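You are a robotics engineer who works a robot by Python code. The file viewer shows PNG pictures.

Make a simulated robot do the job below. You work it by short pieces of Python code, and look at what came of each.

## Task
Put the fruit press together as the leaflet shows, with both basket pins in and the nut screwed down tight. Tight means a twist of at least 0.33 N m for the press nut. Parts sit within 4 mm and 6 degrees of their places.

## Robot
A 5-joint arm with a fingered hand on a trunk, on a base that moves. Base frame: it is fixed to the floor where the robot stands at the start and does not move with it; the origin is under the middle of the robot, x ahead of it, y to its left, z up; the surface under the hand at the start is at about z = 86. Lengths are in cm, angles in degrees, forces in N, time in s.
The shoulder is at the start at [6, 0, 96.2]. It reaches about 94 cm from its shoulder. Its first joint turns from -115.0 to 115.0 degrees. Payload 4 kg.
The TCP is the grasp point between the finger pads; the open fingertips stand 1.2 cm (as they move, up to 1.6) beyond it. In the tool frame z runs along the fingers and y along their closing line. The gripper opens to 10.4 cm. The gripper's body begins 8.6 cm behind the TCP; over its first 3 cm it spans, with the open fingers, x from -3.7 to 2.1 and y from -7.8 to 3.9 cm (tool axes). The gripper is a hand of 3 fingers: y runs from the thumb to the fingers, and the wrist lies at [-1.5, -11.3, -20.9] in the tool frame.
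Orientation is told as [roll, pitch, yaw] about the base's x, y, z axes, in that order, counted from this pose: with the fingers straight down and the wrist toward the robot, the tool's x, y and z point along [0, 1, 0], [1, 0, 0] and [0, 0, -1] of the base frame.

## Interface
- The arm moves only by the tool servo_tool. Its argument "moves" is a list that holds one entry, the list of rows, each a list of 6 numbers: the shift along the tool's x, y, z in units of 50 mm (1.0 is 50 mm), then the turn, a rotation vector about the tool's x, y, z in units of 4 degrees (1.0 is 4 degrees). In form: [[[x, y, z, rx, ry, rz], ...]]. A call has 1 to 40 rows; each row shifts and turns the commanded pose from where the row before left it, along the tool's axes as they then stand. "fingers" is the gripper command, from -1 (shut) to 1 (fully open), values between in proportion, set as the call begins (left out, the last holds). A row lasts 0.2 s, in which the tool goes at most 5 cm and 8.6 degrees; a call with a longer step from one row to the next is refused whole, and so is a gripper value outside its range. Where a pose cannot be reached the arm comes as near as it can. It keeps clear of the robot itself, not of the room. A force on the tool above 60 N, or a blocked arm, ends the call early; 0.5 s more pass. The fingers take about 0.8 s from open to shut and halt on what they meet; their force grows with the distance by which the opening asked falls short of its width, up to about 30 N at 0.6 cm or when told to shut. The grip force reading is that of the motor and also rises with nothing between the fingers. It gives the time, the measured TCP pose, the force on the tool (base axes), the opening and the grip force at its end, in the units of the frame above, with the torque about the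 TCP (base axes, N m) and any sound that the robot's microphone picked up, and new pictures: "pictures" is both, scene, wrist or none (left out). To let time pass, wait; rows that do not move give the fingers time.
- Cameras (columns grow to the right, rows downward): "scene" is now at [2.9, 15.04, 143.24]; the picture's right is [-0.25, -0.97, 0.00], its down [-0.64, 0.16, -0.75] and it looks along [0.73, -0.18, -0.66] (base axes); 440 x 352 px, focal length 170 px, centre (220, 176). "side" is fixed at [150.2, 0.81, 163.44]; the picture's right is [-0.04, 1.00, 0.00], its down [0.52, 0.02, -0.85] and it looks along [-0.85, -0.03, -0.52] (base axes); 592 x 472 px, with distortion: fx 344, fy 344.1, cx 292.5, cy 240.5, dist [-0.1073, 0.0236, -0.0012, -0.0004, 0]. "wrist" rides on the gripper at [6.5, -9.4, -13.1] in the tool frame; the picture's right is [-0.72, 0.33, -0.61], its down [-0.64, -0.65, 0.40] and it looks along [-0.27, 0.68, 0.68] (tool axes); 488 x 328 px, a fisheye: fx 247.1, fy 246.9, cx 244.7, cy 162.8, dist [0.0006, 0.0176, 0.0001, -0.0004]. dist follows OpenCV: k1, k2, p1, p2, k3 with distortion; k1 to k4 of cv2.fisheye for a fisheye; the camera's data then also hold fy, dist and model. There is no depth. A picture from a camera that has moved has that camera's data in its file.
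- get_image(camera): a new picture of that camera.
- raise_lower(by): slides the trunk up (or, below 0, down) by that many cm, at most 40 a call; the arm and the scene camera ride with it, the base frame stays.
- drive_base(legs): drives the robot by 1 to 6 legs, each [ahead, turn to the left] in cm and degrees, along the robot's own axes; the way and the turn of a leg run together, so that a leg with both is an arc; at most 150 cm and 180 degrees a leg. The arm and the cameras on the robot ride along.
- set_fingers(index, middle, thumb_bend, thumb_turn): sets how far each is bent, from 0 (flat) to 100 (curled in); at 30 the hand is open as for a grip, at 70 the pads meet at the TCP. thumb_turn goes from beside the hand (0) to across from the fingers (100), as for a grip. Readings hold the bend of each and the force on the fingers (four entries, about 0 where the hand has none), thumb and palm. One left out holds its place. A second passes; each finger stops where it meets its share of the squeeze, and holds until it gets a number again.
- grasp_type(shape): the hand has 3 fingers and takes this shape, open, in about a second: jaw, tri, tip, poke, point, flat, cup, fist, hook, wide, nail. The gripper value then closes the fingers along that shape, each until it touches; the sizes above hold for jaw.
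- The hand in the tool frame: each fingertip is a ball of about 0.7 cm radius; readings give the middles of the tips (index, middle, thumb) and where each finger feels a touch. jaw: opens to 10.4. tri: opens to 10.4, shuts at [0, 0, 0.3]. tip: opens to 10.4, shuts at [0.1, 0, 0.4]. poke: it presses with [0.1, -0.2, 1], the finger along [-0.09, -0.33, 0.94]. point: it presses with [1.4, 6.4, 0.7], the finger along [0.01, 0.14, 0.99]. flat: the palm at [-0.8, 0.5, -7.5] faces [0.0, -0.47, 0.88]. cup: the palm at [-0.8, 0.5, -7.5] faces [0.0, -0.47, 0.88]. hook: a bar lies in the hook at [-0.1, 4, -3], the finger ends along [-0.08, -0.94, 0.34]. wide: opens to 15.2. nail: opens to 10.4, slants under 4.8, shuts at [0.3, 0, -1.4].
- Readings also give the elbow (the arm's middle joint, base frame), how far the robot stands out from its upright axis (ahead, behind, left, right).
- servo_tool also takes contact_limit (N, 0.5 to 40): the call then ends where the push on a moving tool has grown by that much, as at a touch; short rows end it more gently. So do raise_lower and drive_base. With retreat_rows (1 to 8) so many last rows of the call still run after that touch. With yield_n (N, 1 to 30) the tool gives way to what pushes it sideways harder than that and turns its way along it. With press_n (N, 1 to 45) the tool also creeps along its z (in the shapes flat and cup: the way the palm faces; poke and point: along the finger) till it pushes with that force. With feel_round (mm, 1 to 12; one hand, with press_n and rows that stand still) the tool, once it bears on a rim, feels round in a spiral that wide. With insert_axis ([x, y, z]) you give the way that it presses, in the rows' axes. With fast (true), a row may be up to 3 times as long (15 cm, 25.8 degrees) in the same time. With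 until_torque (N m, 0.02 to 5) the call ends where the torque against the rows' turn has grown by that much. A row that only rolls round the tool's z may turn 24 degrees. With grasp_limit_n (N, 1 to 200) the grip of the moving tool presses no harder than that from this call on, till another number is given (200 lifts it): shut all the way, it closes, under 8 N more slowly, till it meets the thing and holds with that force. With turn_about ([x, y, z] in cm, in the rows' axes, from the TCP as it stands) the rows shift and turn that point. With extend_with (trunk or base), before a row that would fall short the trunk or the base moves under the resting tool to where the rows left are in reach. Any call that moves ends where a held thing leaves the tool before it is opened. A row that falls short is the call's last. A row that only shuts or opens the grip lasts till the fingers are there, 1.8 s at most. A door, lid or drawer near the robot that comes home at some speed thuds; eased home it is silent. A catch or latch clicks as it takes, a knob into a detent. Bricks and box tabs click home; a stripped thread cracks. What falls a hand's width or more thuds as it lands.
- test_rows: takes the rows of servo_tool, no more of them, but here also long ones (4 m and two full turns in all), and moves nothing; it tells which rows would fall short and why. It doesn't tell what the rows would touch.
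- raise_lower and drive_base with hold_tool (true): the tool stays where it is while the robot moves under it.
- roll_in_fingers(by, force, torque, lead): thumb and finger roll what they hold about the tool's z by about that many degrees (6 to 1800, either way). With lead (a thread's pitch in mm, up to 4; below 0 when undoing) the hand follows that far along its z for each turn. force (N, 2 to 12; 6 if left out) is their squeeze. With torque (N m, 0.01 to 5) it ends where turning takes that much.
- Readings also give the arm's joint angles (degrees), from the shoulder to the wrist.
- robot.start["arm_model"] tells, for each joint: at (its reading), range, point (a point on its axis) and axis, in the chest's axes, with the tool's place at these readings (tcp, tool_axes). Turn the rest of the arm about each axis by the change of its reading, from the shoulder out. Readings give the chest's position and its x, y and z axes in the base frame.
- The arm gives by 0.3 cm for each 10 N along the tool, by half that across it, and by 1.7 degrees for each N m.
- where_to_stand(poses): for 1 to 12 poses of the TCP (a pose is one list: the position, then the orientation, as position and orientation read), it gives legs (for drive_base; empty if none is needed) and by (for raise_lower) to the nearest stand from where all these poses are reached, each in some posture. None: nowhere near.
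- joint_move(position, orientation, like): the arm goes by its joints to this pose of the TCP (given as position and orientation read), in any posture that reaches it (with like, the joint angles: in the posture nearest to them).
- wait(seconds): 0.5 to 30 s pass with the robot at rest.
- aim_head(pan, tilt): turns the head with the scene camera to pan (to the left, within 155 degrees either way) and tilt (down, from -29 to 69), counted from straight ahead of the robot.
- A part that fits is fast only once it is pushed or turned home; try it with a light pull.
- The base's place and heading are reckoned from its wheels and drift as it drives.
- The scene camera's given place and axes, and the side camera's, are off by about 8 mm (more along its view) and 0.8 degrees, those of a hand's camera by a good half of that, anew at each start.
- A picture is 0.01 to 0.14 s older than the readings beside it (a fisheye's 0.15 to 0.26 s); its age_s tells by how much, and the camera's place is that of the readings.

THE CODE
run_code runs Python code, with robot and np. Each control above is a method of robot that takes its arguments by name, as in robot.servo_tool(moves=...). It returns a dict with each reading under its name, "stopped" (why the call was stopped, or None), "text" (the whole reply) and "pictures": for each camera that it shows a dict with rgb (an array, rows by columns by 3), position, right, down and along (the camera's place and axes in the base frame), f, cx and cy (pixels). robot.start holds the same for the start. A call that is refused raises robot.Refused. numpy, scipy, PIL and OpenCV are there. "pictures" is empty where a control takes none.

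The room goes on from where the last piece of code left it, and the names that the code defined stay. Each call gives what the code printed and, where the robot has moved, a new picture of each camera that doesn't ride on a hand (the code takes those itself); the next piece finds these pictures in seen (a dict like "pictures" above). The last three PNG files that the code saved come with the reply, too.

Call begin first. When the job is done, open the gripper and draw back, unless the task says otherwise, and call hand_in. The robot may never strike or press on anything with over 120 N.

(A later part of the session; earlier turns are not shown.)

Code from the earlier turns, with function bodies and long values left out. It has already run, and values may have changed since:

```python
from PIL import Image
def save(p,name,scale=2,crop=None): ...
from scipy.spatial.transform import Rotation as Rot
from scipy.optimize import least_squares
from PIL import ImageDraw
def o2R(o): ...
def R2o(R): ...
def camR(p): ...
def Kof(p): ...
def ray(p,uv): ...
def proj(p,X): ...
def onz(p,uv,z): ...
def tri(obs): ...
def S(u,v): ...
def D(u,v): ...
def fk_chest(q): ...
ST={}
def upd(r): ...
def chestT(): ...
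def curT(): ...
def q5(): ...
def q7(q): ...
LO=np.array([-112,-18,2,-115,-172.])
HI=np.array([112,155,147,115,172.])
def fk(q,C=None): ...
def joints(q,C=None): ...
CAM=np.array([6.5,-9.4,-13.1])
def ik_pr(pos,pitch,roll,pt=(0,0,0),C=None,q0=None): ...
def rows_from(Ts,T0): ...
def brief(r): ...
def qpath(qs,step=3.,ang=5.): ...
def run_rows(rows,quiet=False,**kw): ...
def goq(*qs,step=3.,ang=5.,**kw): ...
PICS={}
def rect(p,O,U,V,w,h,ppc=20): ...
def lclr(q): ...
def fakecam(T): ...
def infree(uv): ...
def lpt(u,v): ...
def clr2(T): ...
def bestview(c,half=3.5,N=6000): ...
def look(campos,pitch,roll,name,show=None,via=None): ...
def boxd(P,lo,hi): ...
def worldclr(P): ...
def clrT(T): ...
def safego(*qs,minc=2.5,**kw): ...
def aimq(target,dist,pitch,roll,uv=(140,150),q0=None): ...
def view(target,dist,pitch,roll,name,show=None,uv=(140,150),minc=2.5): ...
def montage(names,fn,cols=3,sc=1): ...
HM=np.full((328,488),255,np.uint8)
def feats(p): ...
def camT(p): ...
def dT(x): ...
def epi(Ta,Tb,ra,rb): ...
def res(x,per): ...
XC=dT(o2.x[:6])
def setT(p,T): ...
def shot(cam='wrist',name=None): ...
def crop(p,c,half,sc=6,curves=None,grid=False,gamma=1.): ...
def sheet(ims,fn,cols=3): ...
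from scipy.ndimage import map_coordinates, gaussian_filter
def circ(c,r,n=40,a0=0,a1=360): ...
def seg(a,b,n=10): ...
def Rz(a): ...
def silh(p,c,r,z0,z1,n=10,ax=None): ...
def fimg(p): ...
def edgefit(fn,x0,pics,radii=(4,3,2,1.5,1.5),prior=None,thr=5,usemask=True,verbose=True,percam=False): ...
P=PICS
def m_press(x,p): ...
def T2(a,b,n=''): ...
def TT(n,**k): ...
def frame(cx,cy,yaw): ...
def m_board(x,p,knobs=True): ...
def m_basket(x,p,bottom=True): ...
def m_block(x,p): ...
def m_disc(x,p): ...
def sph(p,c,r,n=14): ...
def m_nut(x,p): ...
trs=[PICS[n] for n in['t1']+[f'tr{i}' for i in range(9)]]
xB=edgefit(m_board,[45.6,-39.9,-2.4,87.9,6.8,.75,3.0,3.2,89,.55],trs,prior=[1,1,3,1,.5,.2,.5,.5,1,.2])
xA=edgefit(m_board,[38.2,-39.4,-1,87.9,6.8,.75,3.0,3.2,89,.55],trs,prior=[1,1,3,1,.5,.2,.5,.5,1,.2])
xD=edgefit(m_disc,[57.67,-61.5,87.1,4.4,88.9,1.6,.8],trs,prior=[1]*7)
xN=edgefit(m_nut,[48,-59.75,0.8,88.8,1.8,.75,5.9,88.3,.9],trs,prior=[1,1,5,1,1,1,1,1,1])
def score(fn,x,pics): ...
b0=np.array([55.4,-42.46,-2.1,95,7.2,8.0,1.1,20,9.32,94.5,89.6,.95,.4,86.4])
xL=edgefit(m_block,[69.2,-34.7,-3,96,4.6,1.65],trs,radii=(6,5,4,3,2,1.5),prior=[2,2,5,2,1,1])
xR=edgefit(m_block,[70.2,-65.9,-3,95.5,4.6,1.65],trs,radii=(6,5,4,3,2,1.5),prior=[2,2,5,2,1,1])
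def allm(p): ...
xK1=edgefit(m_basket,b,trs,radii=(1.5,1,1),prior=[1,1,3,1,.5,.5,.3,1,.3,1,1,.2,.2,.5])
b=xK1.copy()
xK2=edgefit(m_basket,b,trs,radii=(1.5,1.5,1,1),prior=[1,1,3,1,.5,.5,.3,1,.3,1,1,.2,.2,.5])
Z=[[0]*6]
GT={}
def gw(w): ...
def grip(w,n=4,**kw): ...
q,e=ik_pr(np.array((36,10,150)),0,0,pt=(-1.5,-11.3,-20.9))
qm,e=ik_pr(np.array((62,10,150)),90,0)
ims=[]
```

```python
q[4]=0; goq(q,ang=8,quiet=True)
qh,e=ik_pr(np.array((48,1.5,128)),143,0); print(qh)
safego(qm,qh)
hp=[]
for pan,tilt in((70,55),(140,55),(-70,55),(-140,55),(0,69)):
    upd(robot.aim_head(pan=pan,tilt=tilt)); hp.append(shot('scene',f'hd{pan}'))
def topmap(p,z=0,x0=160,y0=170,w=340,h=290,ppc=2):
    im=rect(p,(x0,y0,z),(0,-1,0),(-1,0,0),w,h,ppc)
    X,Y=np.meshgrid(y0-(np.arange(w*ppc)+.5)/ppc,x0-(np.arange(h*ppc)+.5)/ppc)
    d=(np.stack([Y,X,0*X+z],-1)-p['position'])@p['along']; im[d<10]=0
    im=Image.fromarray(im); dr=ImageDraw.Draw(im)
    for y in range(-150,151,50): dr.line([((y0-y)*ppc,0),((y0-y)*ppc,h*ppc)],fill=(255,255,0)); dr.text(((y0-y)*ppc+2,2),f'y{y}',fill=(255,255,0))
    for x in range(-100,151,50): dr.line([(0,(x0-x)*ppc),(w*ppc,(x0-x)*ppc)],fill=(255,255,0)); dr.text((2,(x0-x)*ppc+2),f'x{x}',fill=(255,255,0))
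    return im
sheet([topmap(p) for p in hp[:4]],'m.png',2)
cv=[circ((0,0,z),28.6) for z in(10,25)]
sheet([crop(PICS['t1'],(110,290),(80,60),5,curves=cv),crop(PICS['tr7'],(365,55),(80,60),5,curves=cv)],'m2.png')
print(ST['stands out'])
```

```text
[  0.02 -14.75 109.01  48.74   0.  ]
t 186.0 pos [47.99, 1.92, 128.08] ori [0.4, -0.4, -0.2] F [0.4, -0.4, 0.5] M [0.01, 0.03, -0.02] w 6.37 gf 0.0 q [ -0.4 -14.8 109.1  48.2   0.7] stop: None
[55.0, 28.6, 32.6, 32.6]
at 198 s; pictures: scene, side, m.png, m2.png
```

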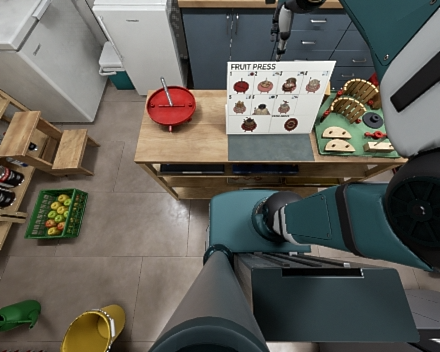

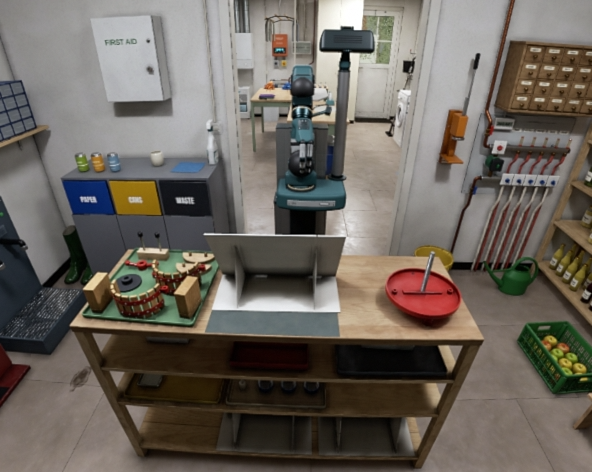

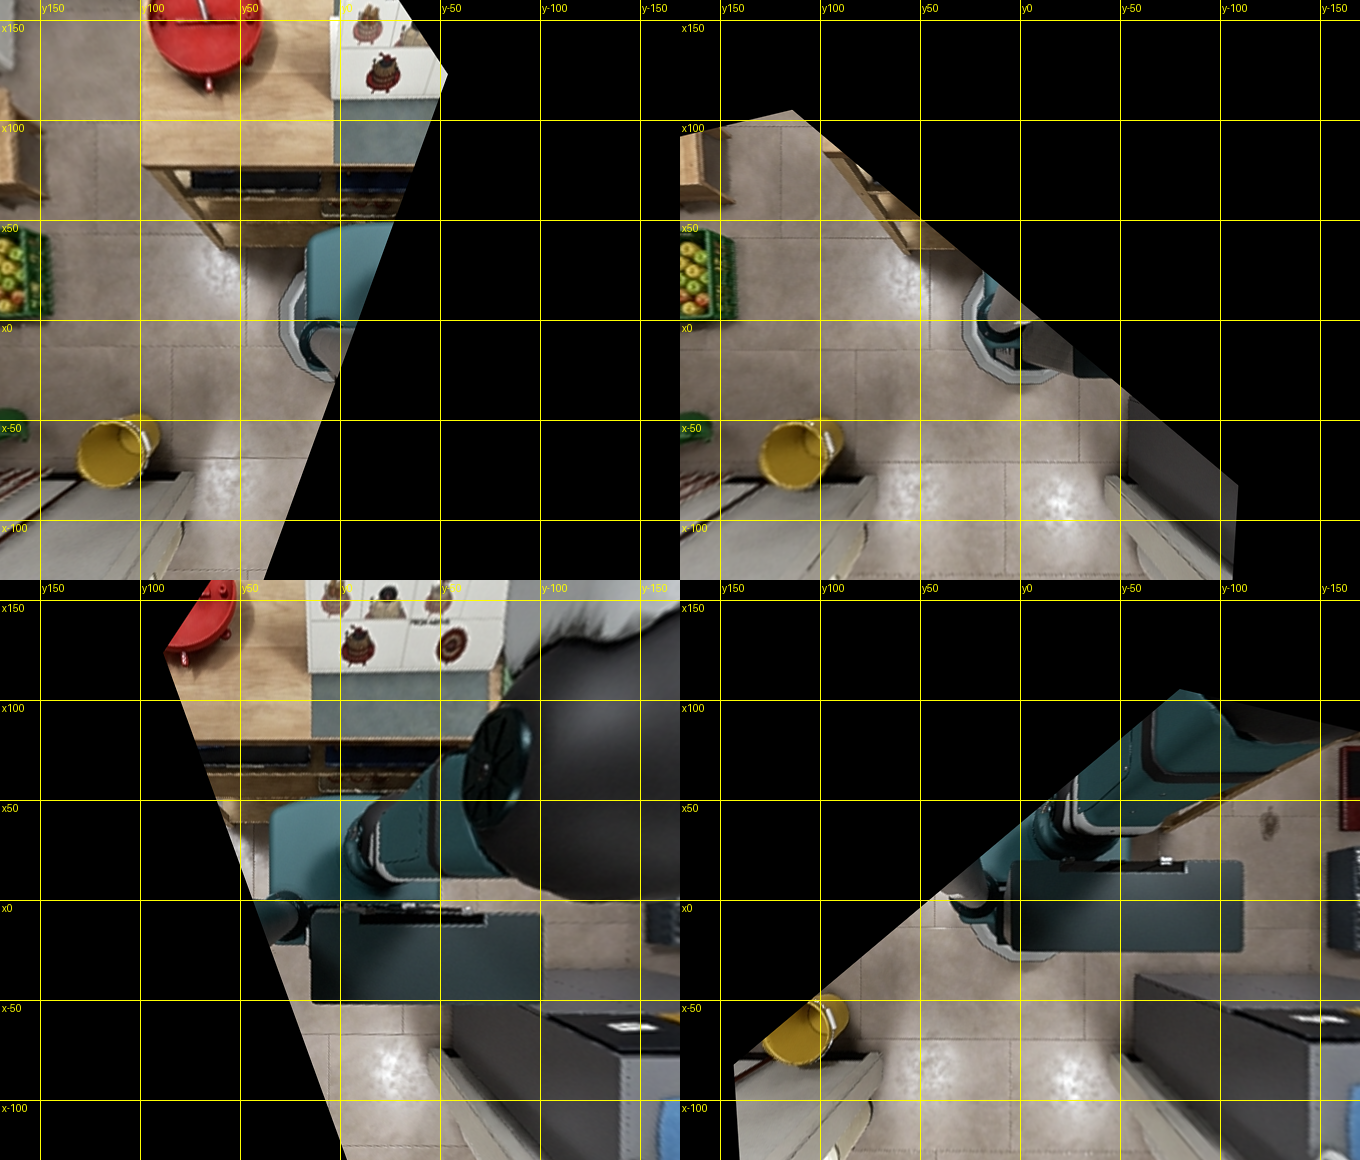

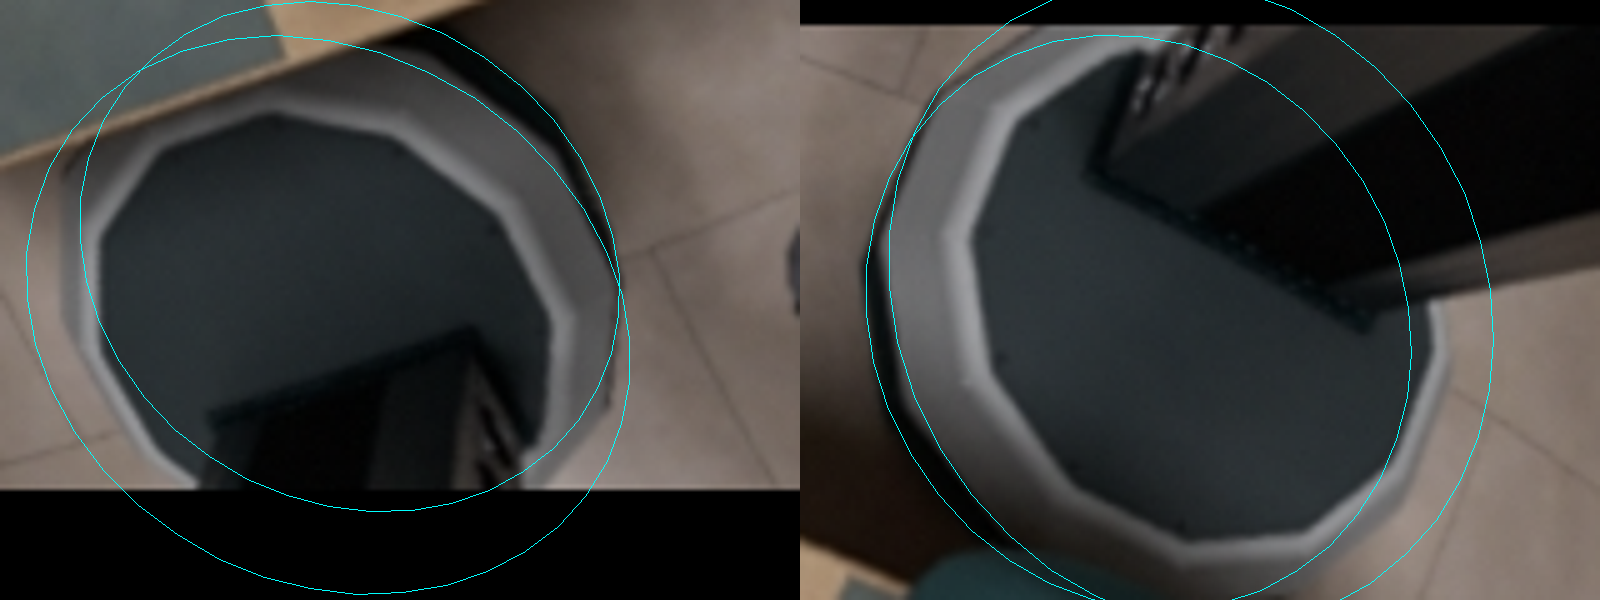

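```python
W=np.eye(4)
def mkT(R,p): T=np.eye(4); T[:3,:3]=R; T[:3,3]=p; return T
def ap(T,P): P=np.array(P,float); return P@T[:3,:3].T+T[:3,3]
def chestT():
    M=np.array(ST['chest axes']).T; u,_,vt=np.linalg.svd(M); return W@mkT(u@vt,ST['chest position'])
def curT(): return W@mkT(o2R(ST['orientation']),ST['position'])
def basepose():
    x,y,h=ST['robot x, y, heading']; p=ap(W,(x,y,0)); return np.array([p[0],p[1],h+np.degrees(np.arctan2(W[1,0],W[0,0]))])
def shot(cam='wrist',name=None):
    p=dict(robot.get_image(camera=cam)['pictures'][cam]); p['tcp']=curT(); p['state']=dict(ST); p['W']=W.copy()
    p['rawT']=camT(p)
    if cam=='wrist': setT(p,W@p['rawT']@XC)
    elif cam=='scene': setT(p,W@p['rawT'])
    if name: PICS[name]=p
    return p
def brief(r=None):
    T=curT(); print('t',ST['time'],'pos',T[:3,3],'ori',R2o(T[:3,:3]).round(1),'F',ST['contact_force'],'M',ST['moment'],'w',ST['grip_width'],'gf',ST['grasp_force'],'q',q5(),'stop:',ST.get('stopped'), ST.get('sound','') )
def upd(r):
    ST.pop('sound',None)
    for k,v in r.items():
        if k not in('pictures','text'):
            if k not in ST and k!='sound': print('NEW',k,v)
            ST[k]=v
    ST['text']=r.get('text'); return r
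def rv(R): return np.degrees(Rot.from_matrix(R).as_rotvec())
def ikT(T,q0=None,C=None,pt=(0,0,0),wyaw=0.02,wt=1.):
    """position of tool point pt and tilt kept; yaw gives way"""
    C=chestT() if C is None else C; q0=q5() if q0 is None else np.array(q0,float); tp=ap(T,pt)
    def f(q):
        F=fk(q,C); e=F[:3,:3]@T[:3,:3].T
        return np.r_[(ap(F,pt)-tp)*5,np.degrees(e[:2,2])*wt,np.degrees(np.arctan2(e[1,0]-e[0,1],e[0,0]+e[1,1]))*wyaw]
    o=least_squares(f,np.clip(q0,LO+.1,HI-.1),bounds=(LO,HI)); r=o.fun
    return o.x,np.array([np.linalg.norm(r[:3])/5,np.linalg.norm(r[3:5])/wt,r[5]/wyaw])
def qest(): return ikT(curT(),wyaw=1)[0]
def ik_grasp(pos,az,q0,C=None,pt=(0,0,0)):
    """closing line horizontal at azimuth az, lean about it free"""
    C=chestT() if C is None else C; y=Rz(az)@[1,0,0]
    def f(q): F=fk(q,C); return np.r_[ap(F,pt)-pos,(F[:3,1]-y)*30]
    o=least_squares(f,np.clip(q0,LO+.1,HI-.1),bounds=(LO,HI)); F=fk(o.x,C)
    return o.x,np.linalg.norm(o.fun),np.degrees(np.arcsin(F[2,0]))
def chest_at(bx,by,h,z=None): return mkT(Rz(h),(bx,by,ST['chest position'][2] if z is None else z))
def pr(q): return q[1]+q[2]+q[3],q[4]
def linepath(qb,step=2.,ang=4.,qa=None):
    qa=qest() if qa is None else qa; A=fk(qa);B=fk(qb); n=max(1,int(np.ceil(max(np.linalg.norm(B[:3,3]-A[:3,3])/step,np.linalg.norm(rv(B[:3,:3]@A[:3,:3].T))/ang*1.2))))
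    out=[];q=qa
    for i in range(1,n+1):
        t=i/n; a=np.array(pr(qa))*(1-t)+np.array(pr(qb))*t
        q,e=ik_pr(A[:3,3]*(1-t)+B[:3,3]*t,a[0],a[1],q0=q); assert e<0.3,('line out of reach',q,e); out.append(fk(q))
    return out
def goline(qb,step=2.,ang=4.,**kw): return run_rows(rows_from(linepath(qb,step,ang),curT()),**kw)
def qpath(qs,step=3.,ang=5.):
    Ts=[];qa=qest()
    for qb in qs:
        qb=np.array(qb,float); n=1
        while True:
            P=[fk(qa+(qb-qa)*i/n) for i in range(n+1)]
            rr=np.array(rows_from(P[1:],P[0]))
            m=max(np.linalg.norm(rr[:,:3],axis=1).max()*5/step,np.linalg.norm(rr[:,3:],axis=1).max()*4/ang)
            if m<=1: break
            n=max(n+1,int(n*m))
        Ts+=P[1:]; qa=qb
    return Ts
def goq(*qs,step=3.,ang=5.,**kw): return run_rows(rows_from(qpath(qs,step,ang),curT()),**kw)
def shift(d,step=2.,**kw):
    T=curT(); T[:3,3]+=d; q,e=ikT(T,qest()); assert e[0]<.2 and e[1]<1,(q,e); return goline(q,step=step,**kw)
def moveto(p,step=2.,**kw): return shift(np.array(p,float)-curT()[:3,3],step,**kw)
print(qest(),q5())
for by in(-47,-50):
    C=chest_at(0,by,0)
    LB=frame(*xB[:3]);LA=frame(*xA[:3]);LK=frame(*xK1[:3]);LK2=frame(*xK2[:3])
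    print(by,'B',ik_grasp(LB((6.3,-2.2,88)),xB[2],[0,40,90,13,0],C))
    print('A flip',ik_grasp(LA((3.8,2.2,88)),xA[2]+180,[0,60,70,87,170],C))
    print('K1 flip',ik_grasp(LK((7.6,0,94.6)),xK1[2]+180,[0,70,40,100,170],C),ik_grasp(LK((7.6,0,94.6)),xK1[2]+180,[0,70,40,100,170],chest_at(3,by,0,120)))
    print('K2',ik_grasp(LK2((7.6,0,94.6)),xK2[2],[0,60,40,40,0],C))
    print('blkR',ik_grasp(np.r_[xR[:2],95.5],xR[2],[0,60,40,40,0],C),'blkL',ik_grasp(np.r_[xL[:2],95.5],xL[2],[0,60,40,40,0],C))
print('cab',onz(PICS['hd-140'],proj(PICS['hd-140'],(-37,-57,0)),0))
sheet([crop(PICS['tr6'],(300,40),(90,45),5,grid=True),crop(PICS['t1'],(270,290),(90,45),5,grid=True)],'m.png',1)
```

```text
[ -0.46 -14.97 109.22  48.35   0.77] [ -0.3 -14.8 109.1  48.3   0.7]
-47 B (array([ -3.59,  30.23, 132.58, -20.05,   7.58]), np.float64(3.177625982834266e-11), np.float64(4.592139917594512))
A flip (array([ -6.56,  42.52, 104.17,  70.59, 172.  ]), np.float64(10.340398528088008), np.float64(-4.837404388923194))
K1 flip (array([ -2.21,  71.01,  34.69, 111.58, 172.  ]), np.float64(6.568252534567731), np.float64(-4.837535395282991)) (array([ -2.16,  67.18,  52.23,  97.87, 172.  ]), np.float64(6.622070122612606), np.float64(-4.837536319963425))
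K2 (array([ 5.53, 47.44, 80.25, 15.3 , -1.42]), np.float64(6.002027895478011e-14), np.float64(-0.8421309026158869))
blkR (array([ 16.31,  40.96,  90.93,   9.83, -17.28]), np.float64(1.5671733169984765e-12), np.float64(-10.590896946062212)) blkL (array([-8.55, 38.58, 97.55,  4.27, 24.37]), np.float64(6.2294796295928e-11), np.float64(15.262719120648054))
-50 B (array([ -7.  ,  30.65, 132.25, -20.49,  11.87]), np.float64(8.586314576020911e-12), np.float64(7.2227362843428375))
A flip (array([ -9.51,  43.3 , 102.5 ,  71.48, 172.  ]), np.float64(12.18891062609686), np.float64(-4.837278846427581))
K1 flip (array([ -4.58,  72.27,  32.22, 112.78, 172.  ]), np.float64(7.951552212136272), np.float64(-4.837471629428167)) (array([ -4.61,  67.88,  50.83,  98.57, 172.  ]), np.float64(8.064365781491183), np.float64(-4.8374705713835375))
K2 (array([ 3.2 , 47.13, 80.92, 14.94,  1.5 ]), np.float64(9.078536327498445e-14), np.float64(0.9152197297200213))
blkR (array([ 13.94,  40.03,  92.55,   9.57, -14.26]), np.float64(1.4134908243037263e-12), np.float64(-8.68849219042655)) blkL (array([-11.04,  39.21,  96.98,   3.44,  27.63]), np.float64(6.843427171723773e-11), np.float64(17.495037120978953))
cab [-37. -57.   0.]
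at 198 s; pictures: m.png
```

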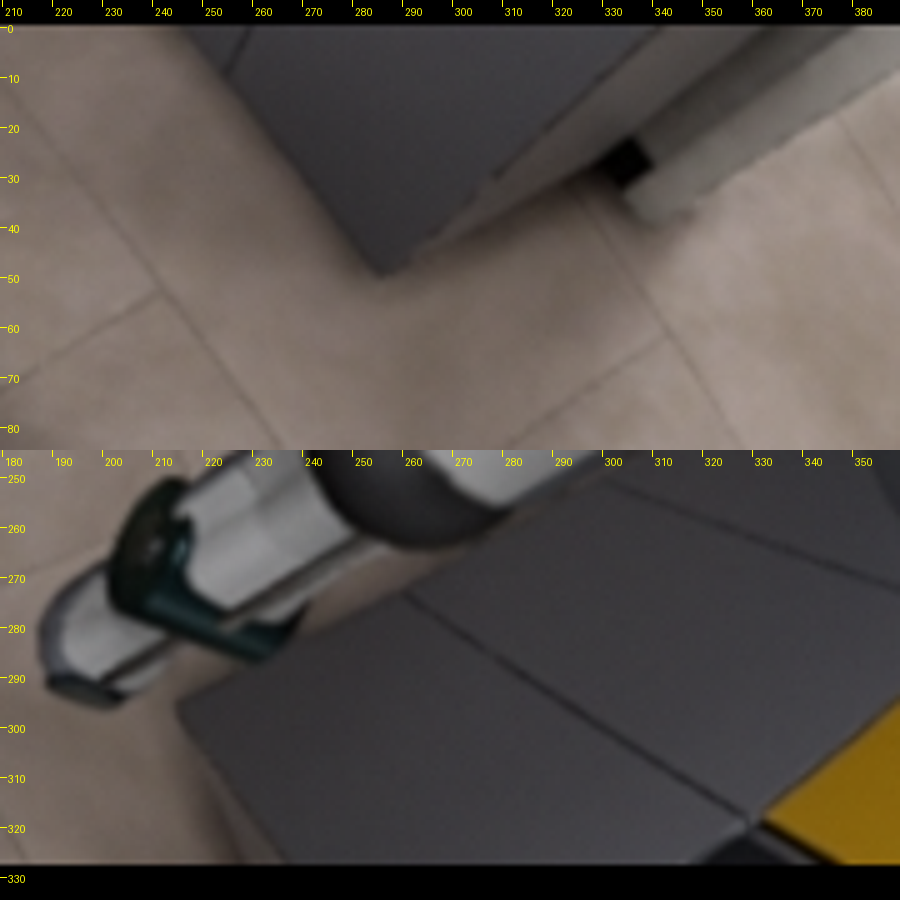

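```python
print('cab',tri([(P['tr6'],(286,50)),(P['t1'],(215,296))]))
print('edge',onz(P['tr1'],(249,169),86),onz(P['tr5'],(250,28),86),onz(P['t1'],(87,241),86),onz(P['pr4'],(69,309),86))
def wrap(a): return (a+180)%360-180
def drive_to(x,y,h,back=False,**kw):
    b=basepose(); d=np.array([x,y])-b[:2]; L=np.linalg.norm(d); legs=[]
    if L>0.3:
        a=np.degrees(np.arctan2(d[1],d[0]))+(180 if back else 0)
        legs=[[0,float(wrap(a-b[2]))],[float(-L if back else L),0],[0,float(wrap(h-a))]]
    else: legs=[[0,float(wrap(h-b[2]))]]
    legs=[l for l in legs if abs(l[0])>.1 or abs(l[1])>.1]
    r=upd(robot.drive_base(legs=legs,**kw)); print('legs',np.round(legs,1).tolist(),'base',basepose(),'t',ST['time'],r['stopped'],ST.get('sound','')); return r
upd(robot.aim_head(pan=-10,tilt=52))
r=drive_to(-0.5,-50,0); print(r['text'])
```

```text
cab (array([-27.58, -53.66,  15.46]), [0.3, 0.3])
edge [ 34.46 -71.89  86.  ] [ 34.44 -71.88  86.  ] [ 34.61 -27.76  86.  ] [33.96 60.34 86.  ]
legs [[0.0, -90.7], [50.2, 0.0], [0.0, 90.5]] base [ -0.9  -48.87  -1.7 ] t 209.2 None 
time: 209.2
position: [47.2, -48.62, 128.1]
orientation: [0.1, -0.3, -1.6]
contact_force: [-0.5, -0.8, 0.1]
moment: [-0.03, 0.05, -0.02]
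grip_width: 6.37
grasp_force: 0.2
shape: jaw
bend: [46.0, 46.0, 45.0, 100.0]
finger forces: [0.0, 0.1, 0.0, 0.1, 0.0, 0.0]
fingertips: [[0.64, 3.82, 0.41], [-1.08, 3.87, 0.4], [0.04, -3.98, 0.22]]
joint angles: [-0.3, -14.8, 0.0, 109.1, 0.0, 48.3, 0.3]
elbow: [0.31, -48.73, 148.09]
trunk travel left (down, up): [-65.5, 33.5]
robot x, y, heading: [-0.9, -48.87, -1.7]
stands out: [55.0, 28.6, 32.6, 32.6]
chest position: [-0.88, -48.95, 114.12]
chest axes: [[0.9995, -0.0306, 0.0001], [0.0306, 0.9995, -0.0001], [0.0, 0.0001, 1.0]]
head pan, tilt: [-10.0, 51.9]
at 209 s; pictures: scene, side
```

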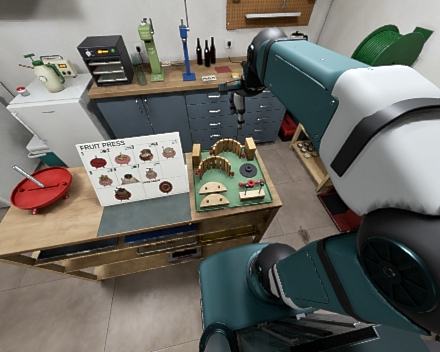

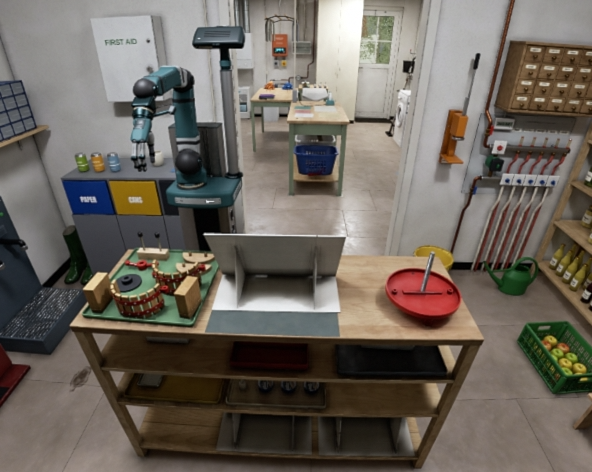

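```python
print(onz(P['tr6'],(286,50),0),onz(P['t1'],(215,296),0))
upd(robot.aim_head(pan=150,tilt=65)); pb=shot('scene'); upd(robot.aim_head(pan=-10,tilt=52))
sheet([topmap(pb,x0=50,y0=30,w=150,h=140,ppc=4)],'m2.png')
def T2D(dx,dy,a,c=(0,0)):
    R=Rz(a); c=np.array([c[0],c[1],0.]); return mkT(R,c-R@c+[dx,dy,0])
def localize(model,pics,c,rng_=2.5,apply=True,yaws=(-2,-1,0,1,2),dz=True):
    global W
    def fn(x,p):
        T=T2D(x[0],x[1],x[2],c); T[2,3]=x[3]; return [ap(T,a) for a in model(p)]
    cache=[model(p) for p in pics]; best=(-1,None)
    pre=[]
    for p,cs in zip(pics,cache):
        score(lambda x,p:cs,None,[p]); X=np.vstack(cs); Tn=np.vstack([np.gradient(a,axis=0) for a in cs]); pre.append((X,Tn))
    for a in yaws:
        for dx in np.arange(-rng_,rng_+.01,.25):
            for dy in np.arange(-rng_,rng_+.01,.25):
                T=T2D(dx,dy,a,c); t=0
                for p,(X,Tn) in zip(pics,pre):
                    U=proj(p,ap(T,X[::2])); V=proj(p,ap(T,X[::2]+.01*Tn[::2]))-U; N=np.c_[-V[:,1],V[:,0]]; N/=np.linalg.norm(N,axis=1)[:,None]+1e-12
                    ok=(U[:,0]>1)&(U[:,0]<486)&(U[:,1]>1)&(U[:,1]<326); I=U[ok].round().astype(int); N=N[ok]
                    g=np.linalg.norm(p['gm'][0][I[:,1],I[:,0]]*N[:,:1]+p['gm'][1][I[:,1],I[:,0]]*N[:,1:],axis=1)
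                    t+=np.sum(np.minimum(g,35)*(p.get('mask',HM)[I[:,1],I[:,0]]>0))
                if t>best[0]: best=(t,[dx,dy,a,0])
    x=edgefit(fn,best[1],pics,radii=(2,1.5,1,1),prior=[1,1,2,.1 if dz else 1e-3],percam=len(pics)>1)
    if apply:
        Ti=np.linalg.inv(T2D(x[0],x[1],x[2],c)); W=Ti@W
        for p in pics: setT(p,Ti@camT(p)); p['tcp']=Ti@p['tcp']; p['W']=W.copy()
        print('base now',basepose())
    return x
PARTS={'A':(m_board,xA),'B':(m_board,xB),'K1':(m_basket,xK1),'K2':(m_basket,xK2),'L':(m_block,xL),'R':(m_block,xR),'D':(m_disc,xD),'N':(m_nut,xN)}
ONTRAY=list(PARTS)
def traym(p): return sum([PARTS[k][0](PARTS[k][1],p) for k in ONTRAY],[])
a=view((54,-48,88),38,165,0,'a1')
b=view((54,-48,88),38,160,45,'a2')
localize(traym,[a,b],(55,-50))
sheet([crop(p,(54,-48,90),(130,140),3,curves=traym(p)) for p in(a,b)],'m.png',2)
```

```text
[-36.65 -55.59   0.  ] [-36.95 -55.18   0.  ]
Traceback (most recent call last):
  File "code25", line 35, in <module>
    b=view((54,-48,88),38,160,45,'a2')
  File "code10", line 26, in view
    safego(q,minc=minc,quiet=True); upd(robot.wait(seconds=0.5)); p=shot('wrist',name)
    ~~~~~~^^^^^^^^^^^^^^^^^^^^^^^^
  File "code10", line 18, in safego
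    assert m>=minc,('clearance',m)
           ^^^^^^^
AssertionError: ('clearance', np.float64(2.0715790245463808))
at 217 s; pictures: scene, side, m2.png
```

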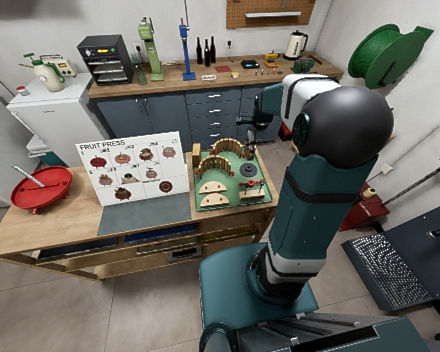

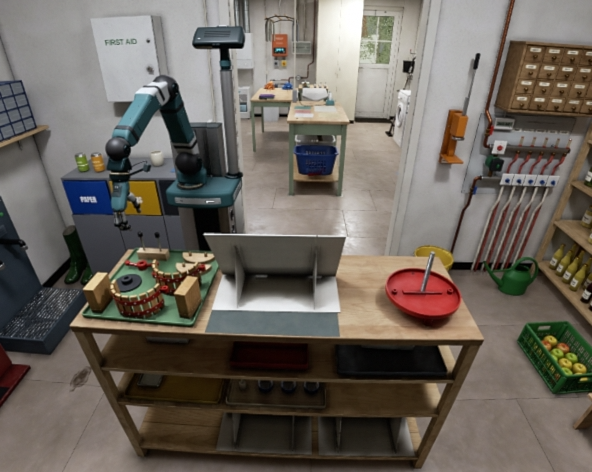

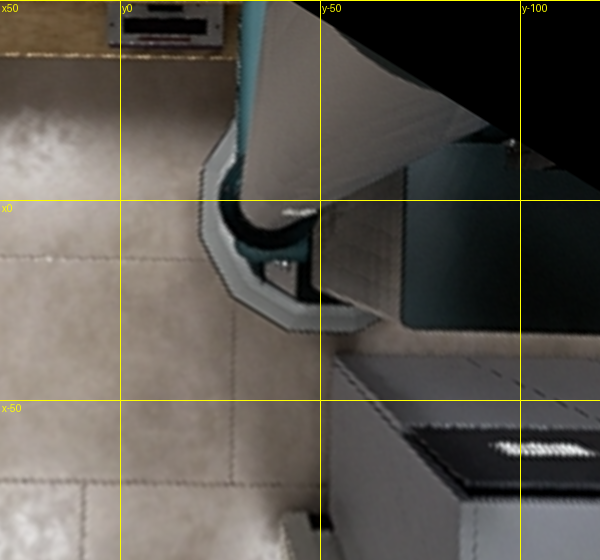

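```python
b=view((54,-48,88),41,168,50,'a2')
localize(traym,[a,b],(55,-50))
sheet([crop(p,(54,-48,90),(130,140),3,curves=traym(p)) for p in(a,b)],'m.png',2)
```

```text
fit [-0.3   0.28 -0.88  0.06] sd [0.04 0.04 0.06 0.04] n [634, 669] med 0.19
base now [ -0.61 -50.    -0.82]
at 221 s; pictures: scene, side, m.png
```

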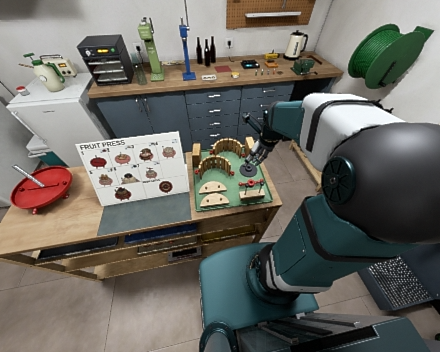

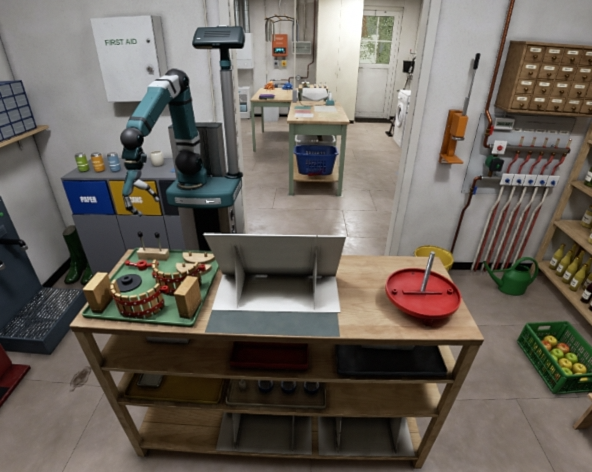

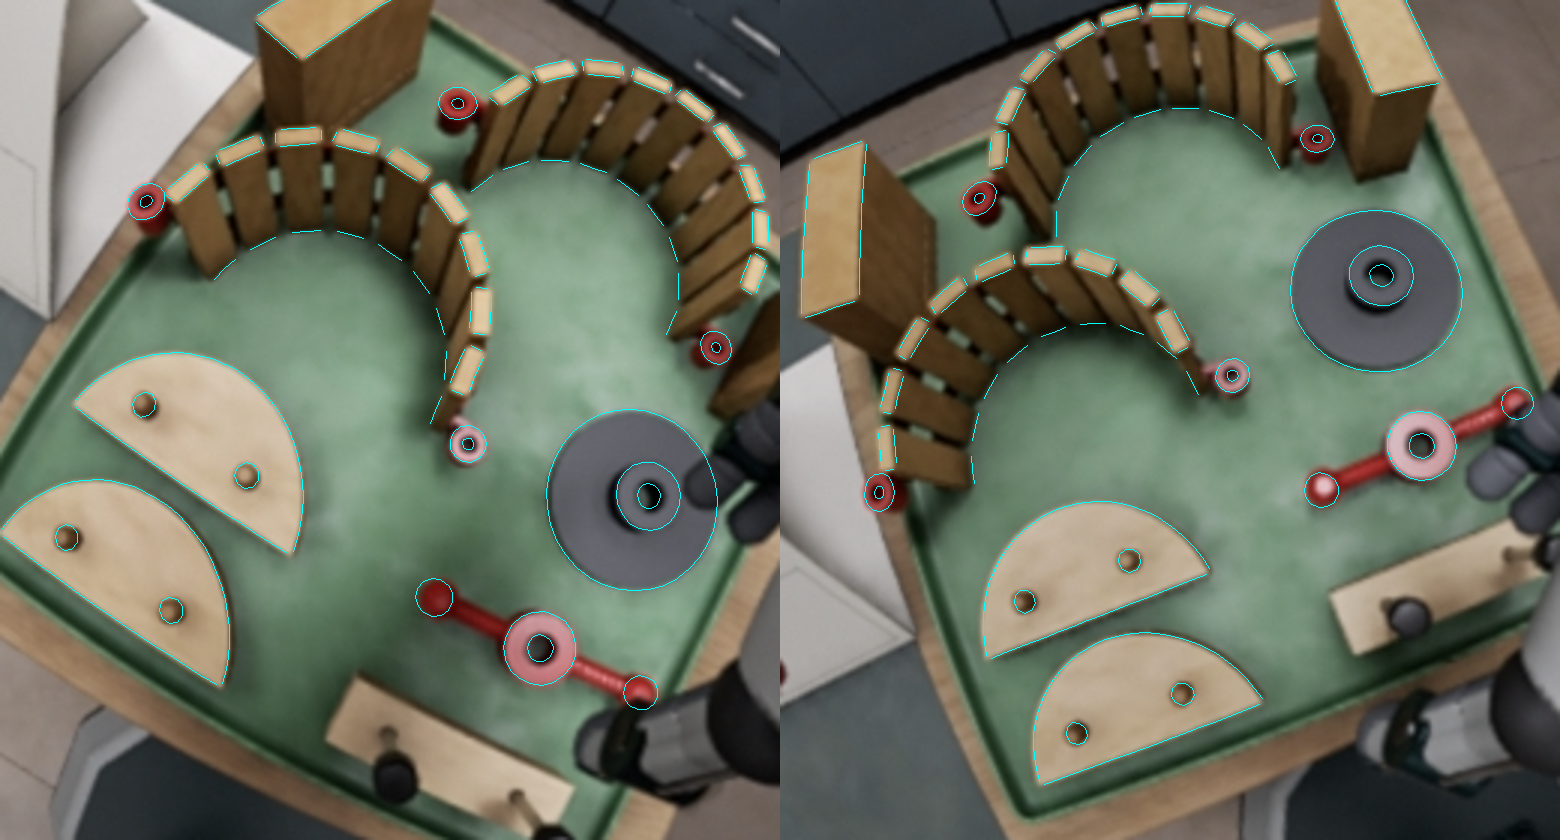

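```python
LB=frame(*xB[:3]); tgt=LB((3.7,0,0))
grip(2.0)
q,e=ik_pr(np.r_[tgt[:2],108],143,0); safego(q)
q,e=ik_pr(np.r_[tgt[:2],91],143,0); goline(q,contact_limit=6)
p=shot(); 
shift((0,0,-2.5),step=0.15,contact_limit=2.5)
print(ST['text'])
save(shot(),'w.png',2)
```

```text
t 226.0 pos [ 49.18 -39.87 108.18] ori [-0.1  0.2 11.3] F [0.3, -0.2, -0.6] M [0.04, 0.0, 0.01] w 2.09 gf 0.1 q [-12.2  -0.5 128.8  14.8   0. ] stop: None 
t 233.3 pos [ 49.23 -39.72  90.96] ori [-0.1  0.2 11.4] F [0.1, 0.4, -0.5] M [0.0, 0.0, 0.0] w 2.09 gf 0.0 q [-12.3  24.3 134.3 -15.5   0. ] stop: None 
NEW touch [None, None, [0.25, -2.11, 1.21]]
NEW stopped in row 12 the force on the tool changed by as much as was asked; the commanded pose now lies on the row's line, as far along as the tool got
t 236.2 pos [ 49.35 -39.74  89.58] ori [-0.1  0.2 11.4] F [0.0, 0.5, 0.9] M [0.02, 0.04, 0.03] w 2.09 gf 0.1 q [-12.3  26.8 134.  -17.8   0.1] stop: stopped in row 12: the force on the tool changed by as much as was asked; the commanded pose now lies on the row's line, as far along as the tool got 
time: 236.2
position: [49.21, -39.38, 89.58]
orientation: [-0.1, 0.2, 10.5]
contact_force: [0.0, 0.5, 0.9]
moment: [0.02, 0.04, 0.03]
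grip_width: 2.09
grasp_force: 0.1
shape: jaw
bend: [63.0, 62.0, 62.0, 100.0]
finger forces: [0.0, 0.0, 0.0, 0.0, 1.1, 0.0]
fingertips: [[0.58, 1.71, 0.42], [-1.1, 1.73, 0.4], [-0.06, -1.84, 0.27]]
touch: [-, -, [0.25, -2.11, 1.21]]
joint angles: [-12.3, 26.8, 0.0, 134.0, 0.0, -17.8, 0.1]
elbow: [23.42, -45.57, 142.53]
joints allow a turn about the tool's z of: [0.0, 0.0]
trunk travel left (down, up): [-65.5, 33.5]
robot x, y, heading: [-0.9, -48.87, -1.7]
stands out: [55.6, 28.6, 32.6, 32.6]
chest position: [-0.87, -48.95, 114.11]
chest axes: [[0.9995, -0.0307, 0.0], [0.0307, 0.9995, -0.0001], [0.0, 0.0001, 1.0]]
head pan, tilt: [-10.0, 52.0]
stopped in row 12: the force on the tool changed by as much as was asked; the commanded pose now lies on the row's line, as far along as the tool got
at 236 s; pictures: scene, side, w.png
```

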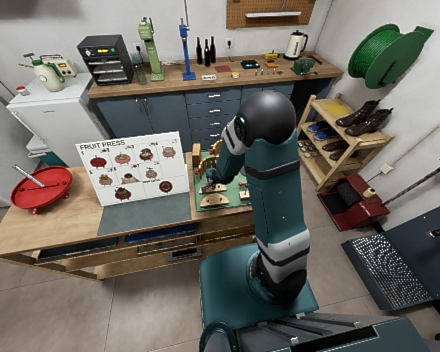

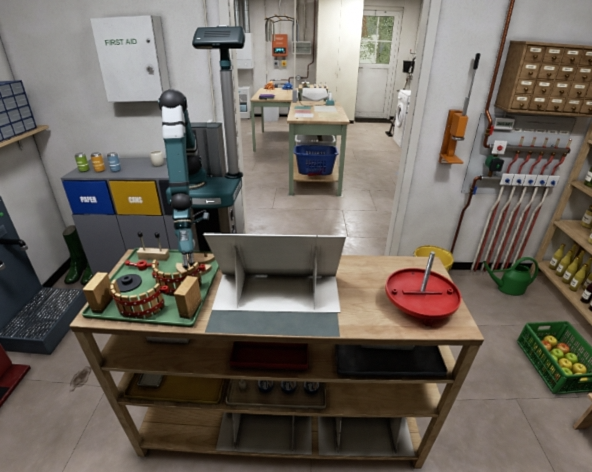

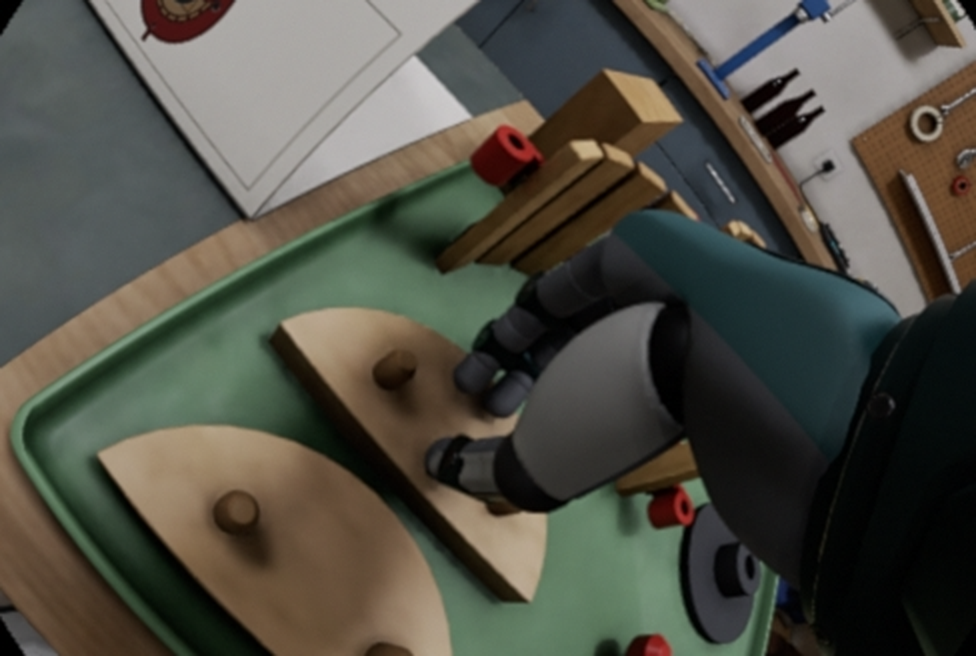

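```python
def rowsd(d,n):
    v=curT()[:3,:3].T@np.array(d,float)/n/5; return [[float(v[0]),float(v[1]),float(v[2]),0,0,0]]*n
upd(robot.servo_tool(moves=[Z*5],press_n=4)); brief(); print(ST['finger forces'],ST['touch'])
d=Rz(11.4)@[2.2,0,0]
upd(robot.servo_tool(moves=[rowsd(d,8)],press_n=4)); brief(); print(ST['finger forces'],ST['touch'])
shift((0,0,6))
q,e=ik_pr(np.array((49,-46,101)),152,0); goline(q); upd(robot.wait(seconds=.5)); a=shot()
def fitpose(fn,x,pics,rng_=1.5,yaws=(-6,-4,-2,0,2,4,6),free=(0,1,2),pri=None,radii=(2.5,2,1.5,1),search=True):
    x=np.array(x,float); best=(-1,x)
    if search:
        for a_ in (yaws if 2 in free else (0,)):
            for dx in np.arange(-rng_,rng_+.01,.25):
                for dy in np.arange(-rng_,rng_+.01,.25):
                    y=x.copy(); y[0]+=dx;y[1]+=dy
                    if 2 in free: y[2]+=a_
                    s_=score(fn,y,pics)
                    if s_>best[0]: best=(s_,y)
    x=best[1]; fr=list(free)
    def g(v,p): y=x.copy(); y[fr]=v; return fn(y,p)
    y=x.copy(); y[fr]=edgefit(g,x[fr],pics,radii=radii,prior=pri or [3]*len(fr)); return y
x=xB.copy(); x[:2]+=d[:2]
xB2=fitpose(m_board,x,[a],rng_=1)
sheet([crop(a,(47,-40,88),(130,120),4,curves=m_board(xB2,a)+m_board(xA,a))],'m.png')
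```

```text
t 237.3 pos [ 49.35 -39.72  89.57] ori [ 0.   0.3 11.4] F [-0.7, -0.1, 3.7] M [0.0, 0.08, -0.02] w 2.1 gf 0.2 q [-12.3  26.9 133.9 -17.7   0.1] stop: None 
[0.1, 0.0, 0.1, 0.0, 3.0, 0.0] [None, None, [0.3, -2.05, 1.23]]
t 239.3 pos [ 51.44 -39.19  89.44] ori [ 0.1  0.2 11.5] F [-0.3, -0.2, 3.8] M [0.01, 0.1, 0.01] w 2.11 gf 0.0 q [-12.4  28.7 130.  -15.3   0.2] stop: None 
[0.0, 0.0, 0.0, 0.1, 3.5, 0.0] [None, None, [0.41, -2.18, 1.17]]
t 240.5 pos [ 51.34 -39.16  95.44] ori [ 0.1  0.  11.5] F [0.4, -0.1, -0.4] M [0.0, 0.01, 0.0] w 2.11 gf 0.0 q [-12.4  19.  130.4  -6.4   0.2] stop: None 
t 242.1 pos [ 48.92 -46.03 101.01] ori [-0.1  9.1  3.7] F [-0.1, 0.3, -0.2] M [-0.01, 0.01, 0.03] w 2.12 gf 0.0 q [ -4.4   9.1 128.3  14.7  -0.3] stop: None 
fit [ 47.12 -39.35  -2.92] sd [0.01 0.02 0.2 ] n [66] med 0.16
at 243 s; pictures: scene, side, m.png
```

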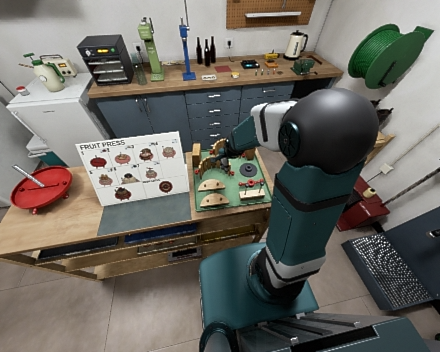

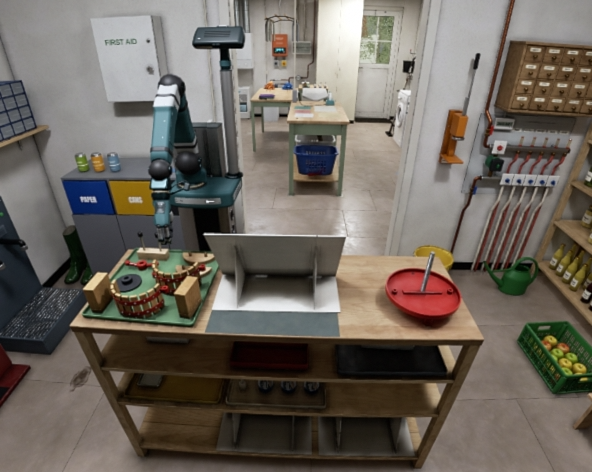

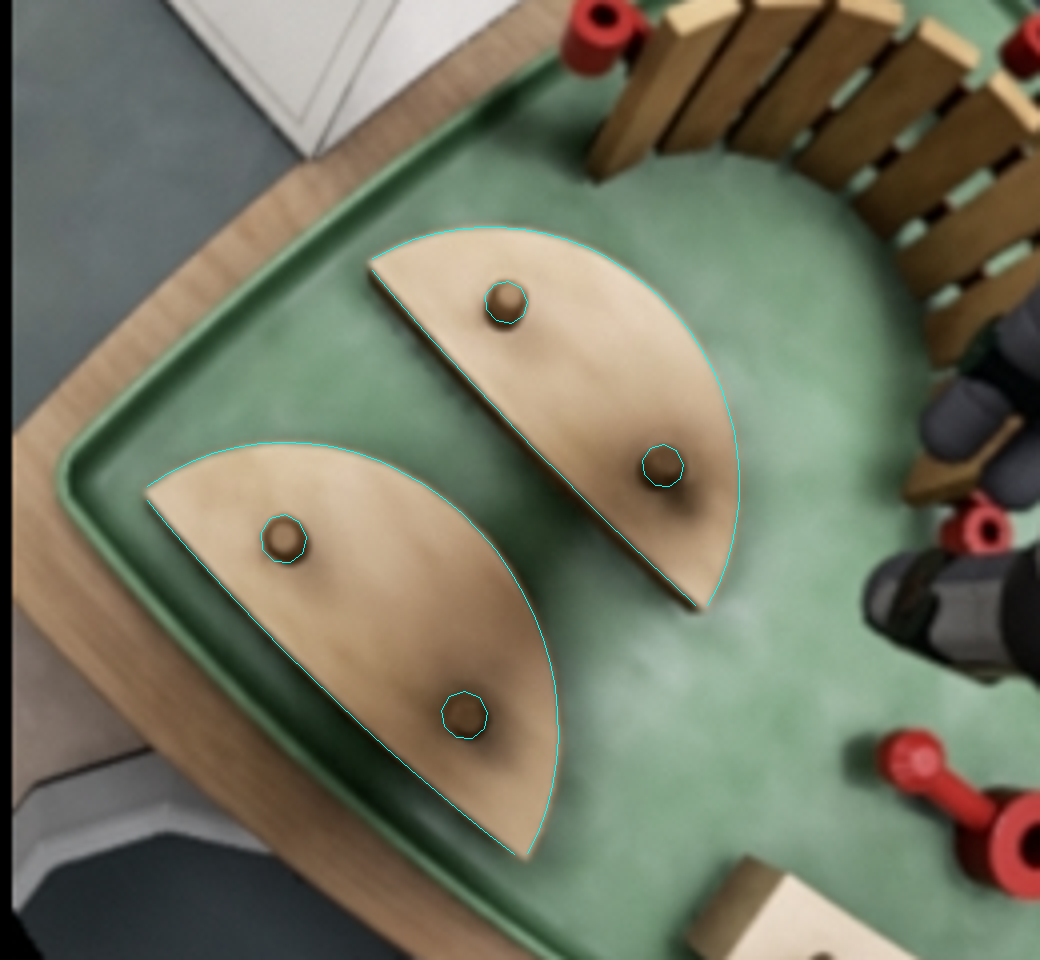

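```python
xB=xB2; PARTS['B']=(m_board,xB); LB=frame(*xB[:3])
grip(7.1)
g=LB((3.85,-2.0,93)); q,e,gam=ik_grasp(g,xB[2],q5()); print(q,e,gam)
goline(q)
def gograsp(pos,az,**kw):
    q,e,gam=ik_grasp(np.array(pos,float),az,qest()); assert e<.1,(q,e); return goline(q,**kw)
gograsp(LB((3.85,-2.0,90.2)),xB[2],contact_limit=4)
gograsp(LB((3.85,-2.0,88.6)),xB[2],step=.3,contact_limit=2.5)
a=shot(); save(a,'w.png',2); print(ST['finger forces'],ST['fingertips'])
if not ST['stopped']:
    gograsp(LB((3.85,-2.0,87.4)),xB[2],step=.12,contact_limit=2.5); print(ST['finger forces'],ST['touch'])
```

```text
[ -8.8   21.93 133.64 -13.35  13.63] 7.692579508773259e-14 8.305867478338921
t 245.6 pos [ 50.98 -41.57  92.95] ori [ 8.3 -0.4 -2.9] F [0.0, 0.5, -0.5] M [0.04, -0.01, 0.0] w 7.11 gf 0.2 q [ -8.7  22.3 133.4 -13.7  13.5] stop: None 
t 247.1 pos [ 50.94 -41.48  90.19] ori [ 8.3  0.3 -3. ] F [-0.1, -0.6, -0.3] M [0.01, 0.01, 0.04] w 7.11 gf 0.0 q [ -8.8  26.9 132.9 -17.3  13.7] stop: None 
t 248.8 pos [ 50.79 -41.48  88.57] ori [ 8.3 -0.1 -2.9] F [-0.1, 1.1, 0.3] M [-0.02, 0.04, -0.02] w 7.11 gf 0.0 q [ -8.8  29.6 133.2 -20.7  13.6] stop: None 
[0.0, 0.0, 0.0, 0.1, 0.0, 0.1] [[0.65, 4.27, 0.37], [-1.14, 4.36, 0.4], [0.06, -4.37, 0.3]]
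NEW stopped in row 10 the force on the tool changed by as much as was asked; the commanded pose now lies on the row's line, as far along as the tool got
t 251.2 pos [ 51.07 -41.71  88.  ] ori [ 8.2 -0.5 -2.9] F [0.0, 0.6, 2.8] M [-0.03, -0.1, 0.01] w 7.17 gf 0.0 q [ -8.5  31.  132.8 -22.   13.3] stop: stopped in row 10: the force on the tool changed by as much as was asked; the commanded pose now lies on the row's line, as far along as the tool got 
[0.1, 2.7, 0.1, 0.0, 0.0, 0.0] [None, [-1.48, 4.24, 1.22], None]
at 251 s; pictures: scene, side, w.png
```

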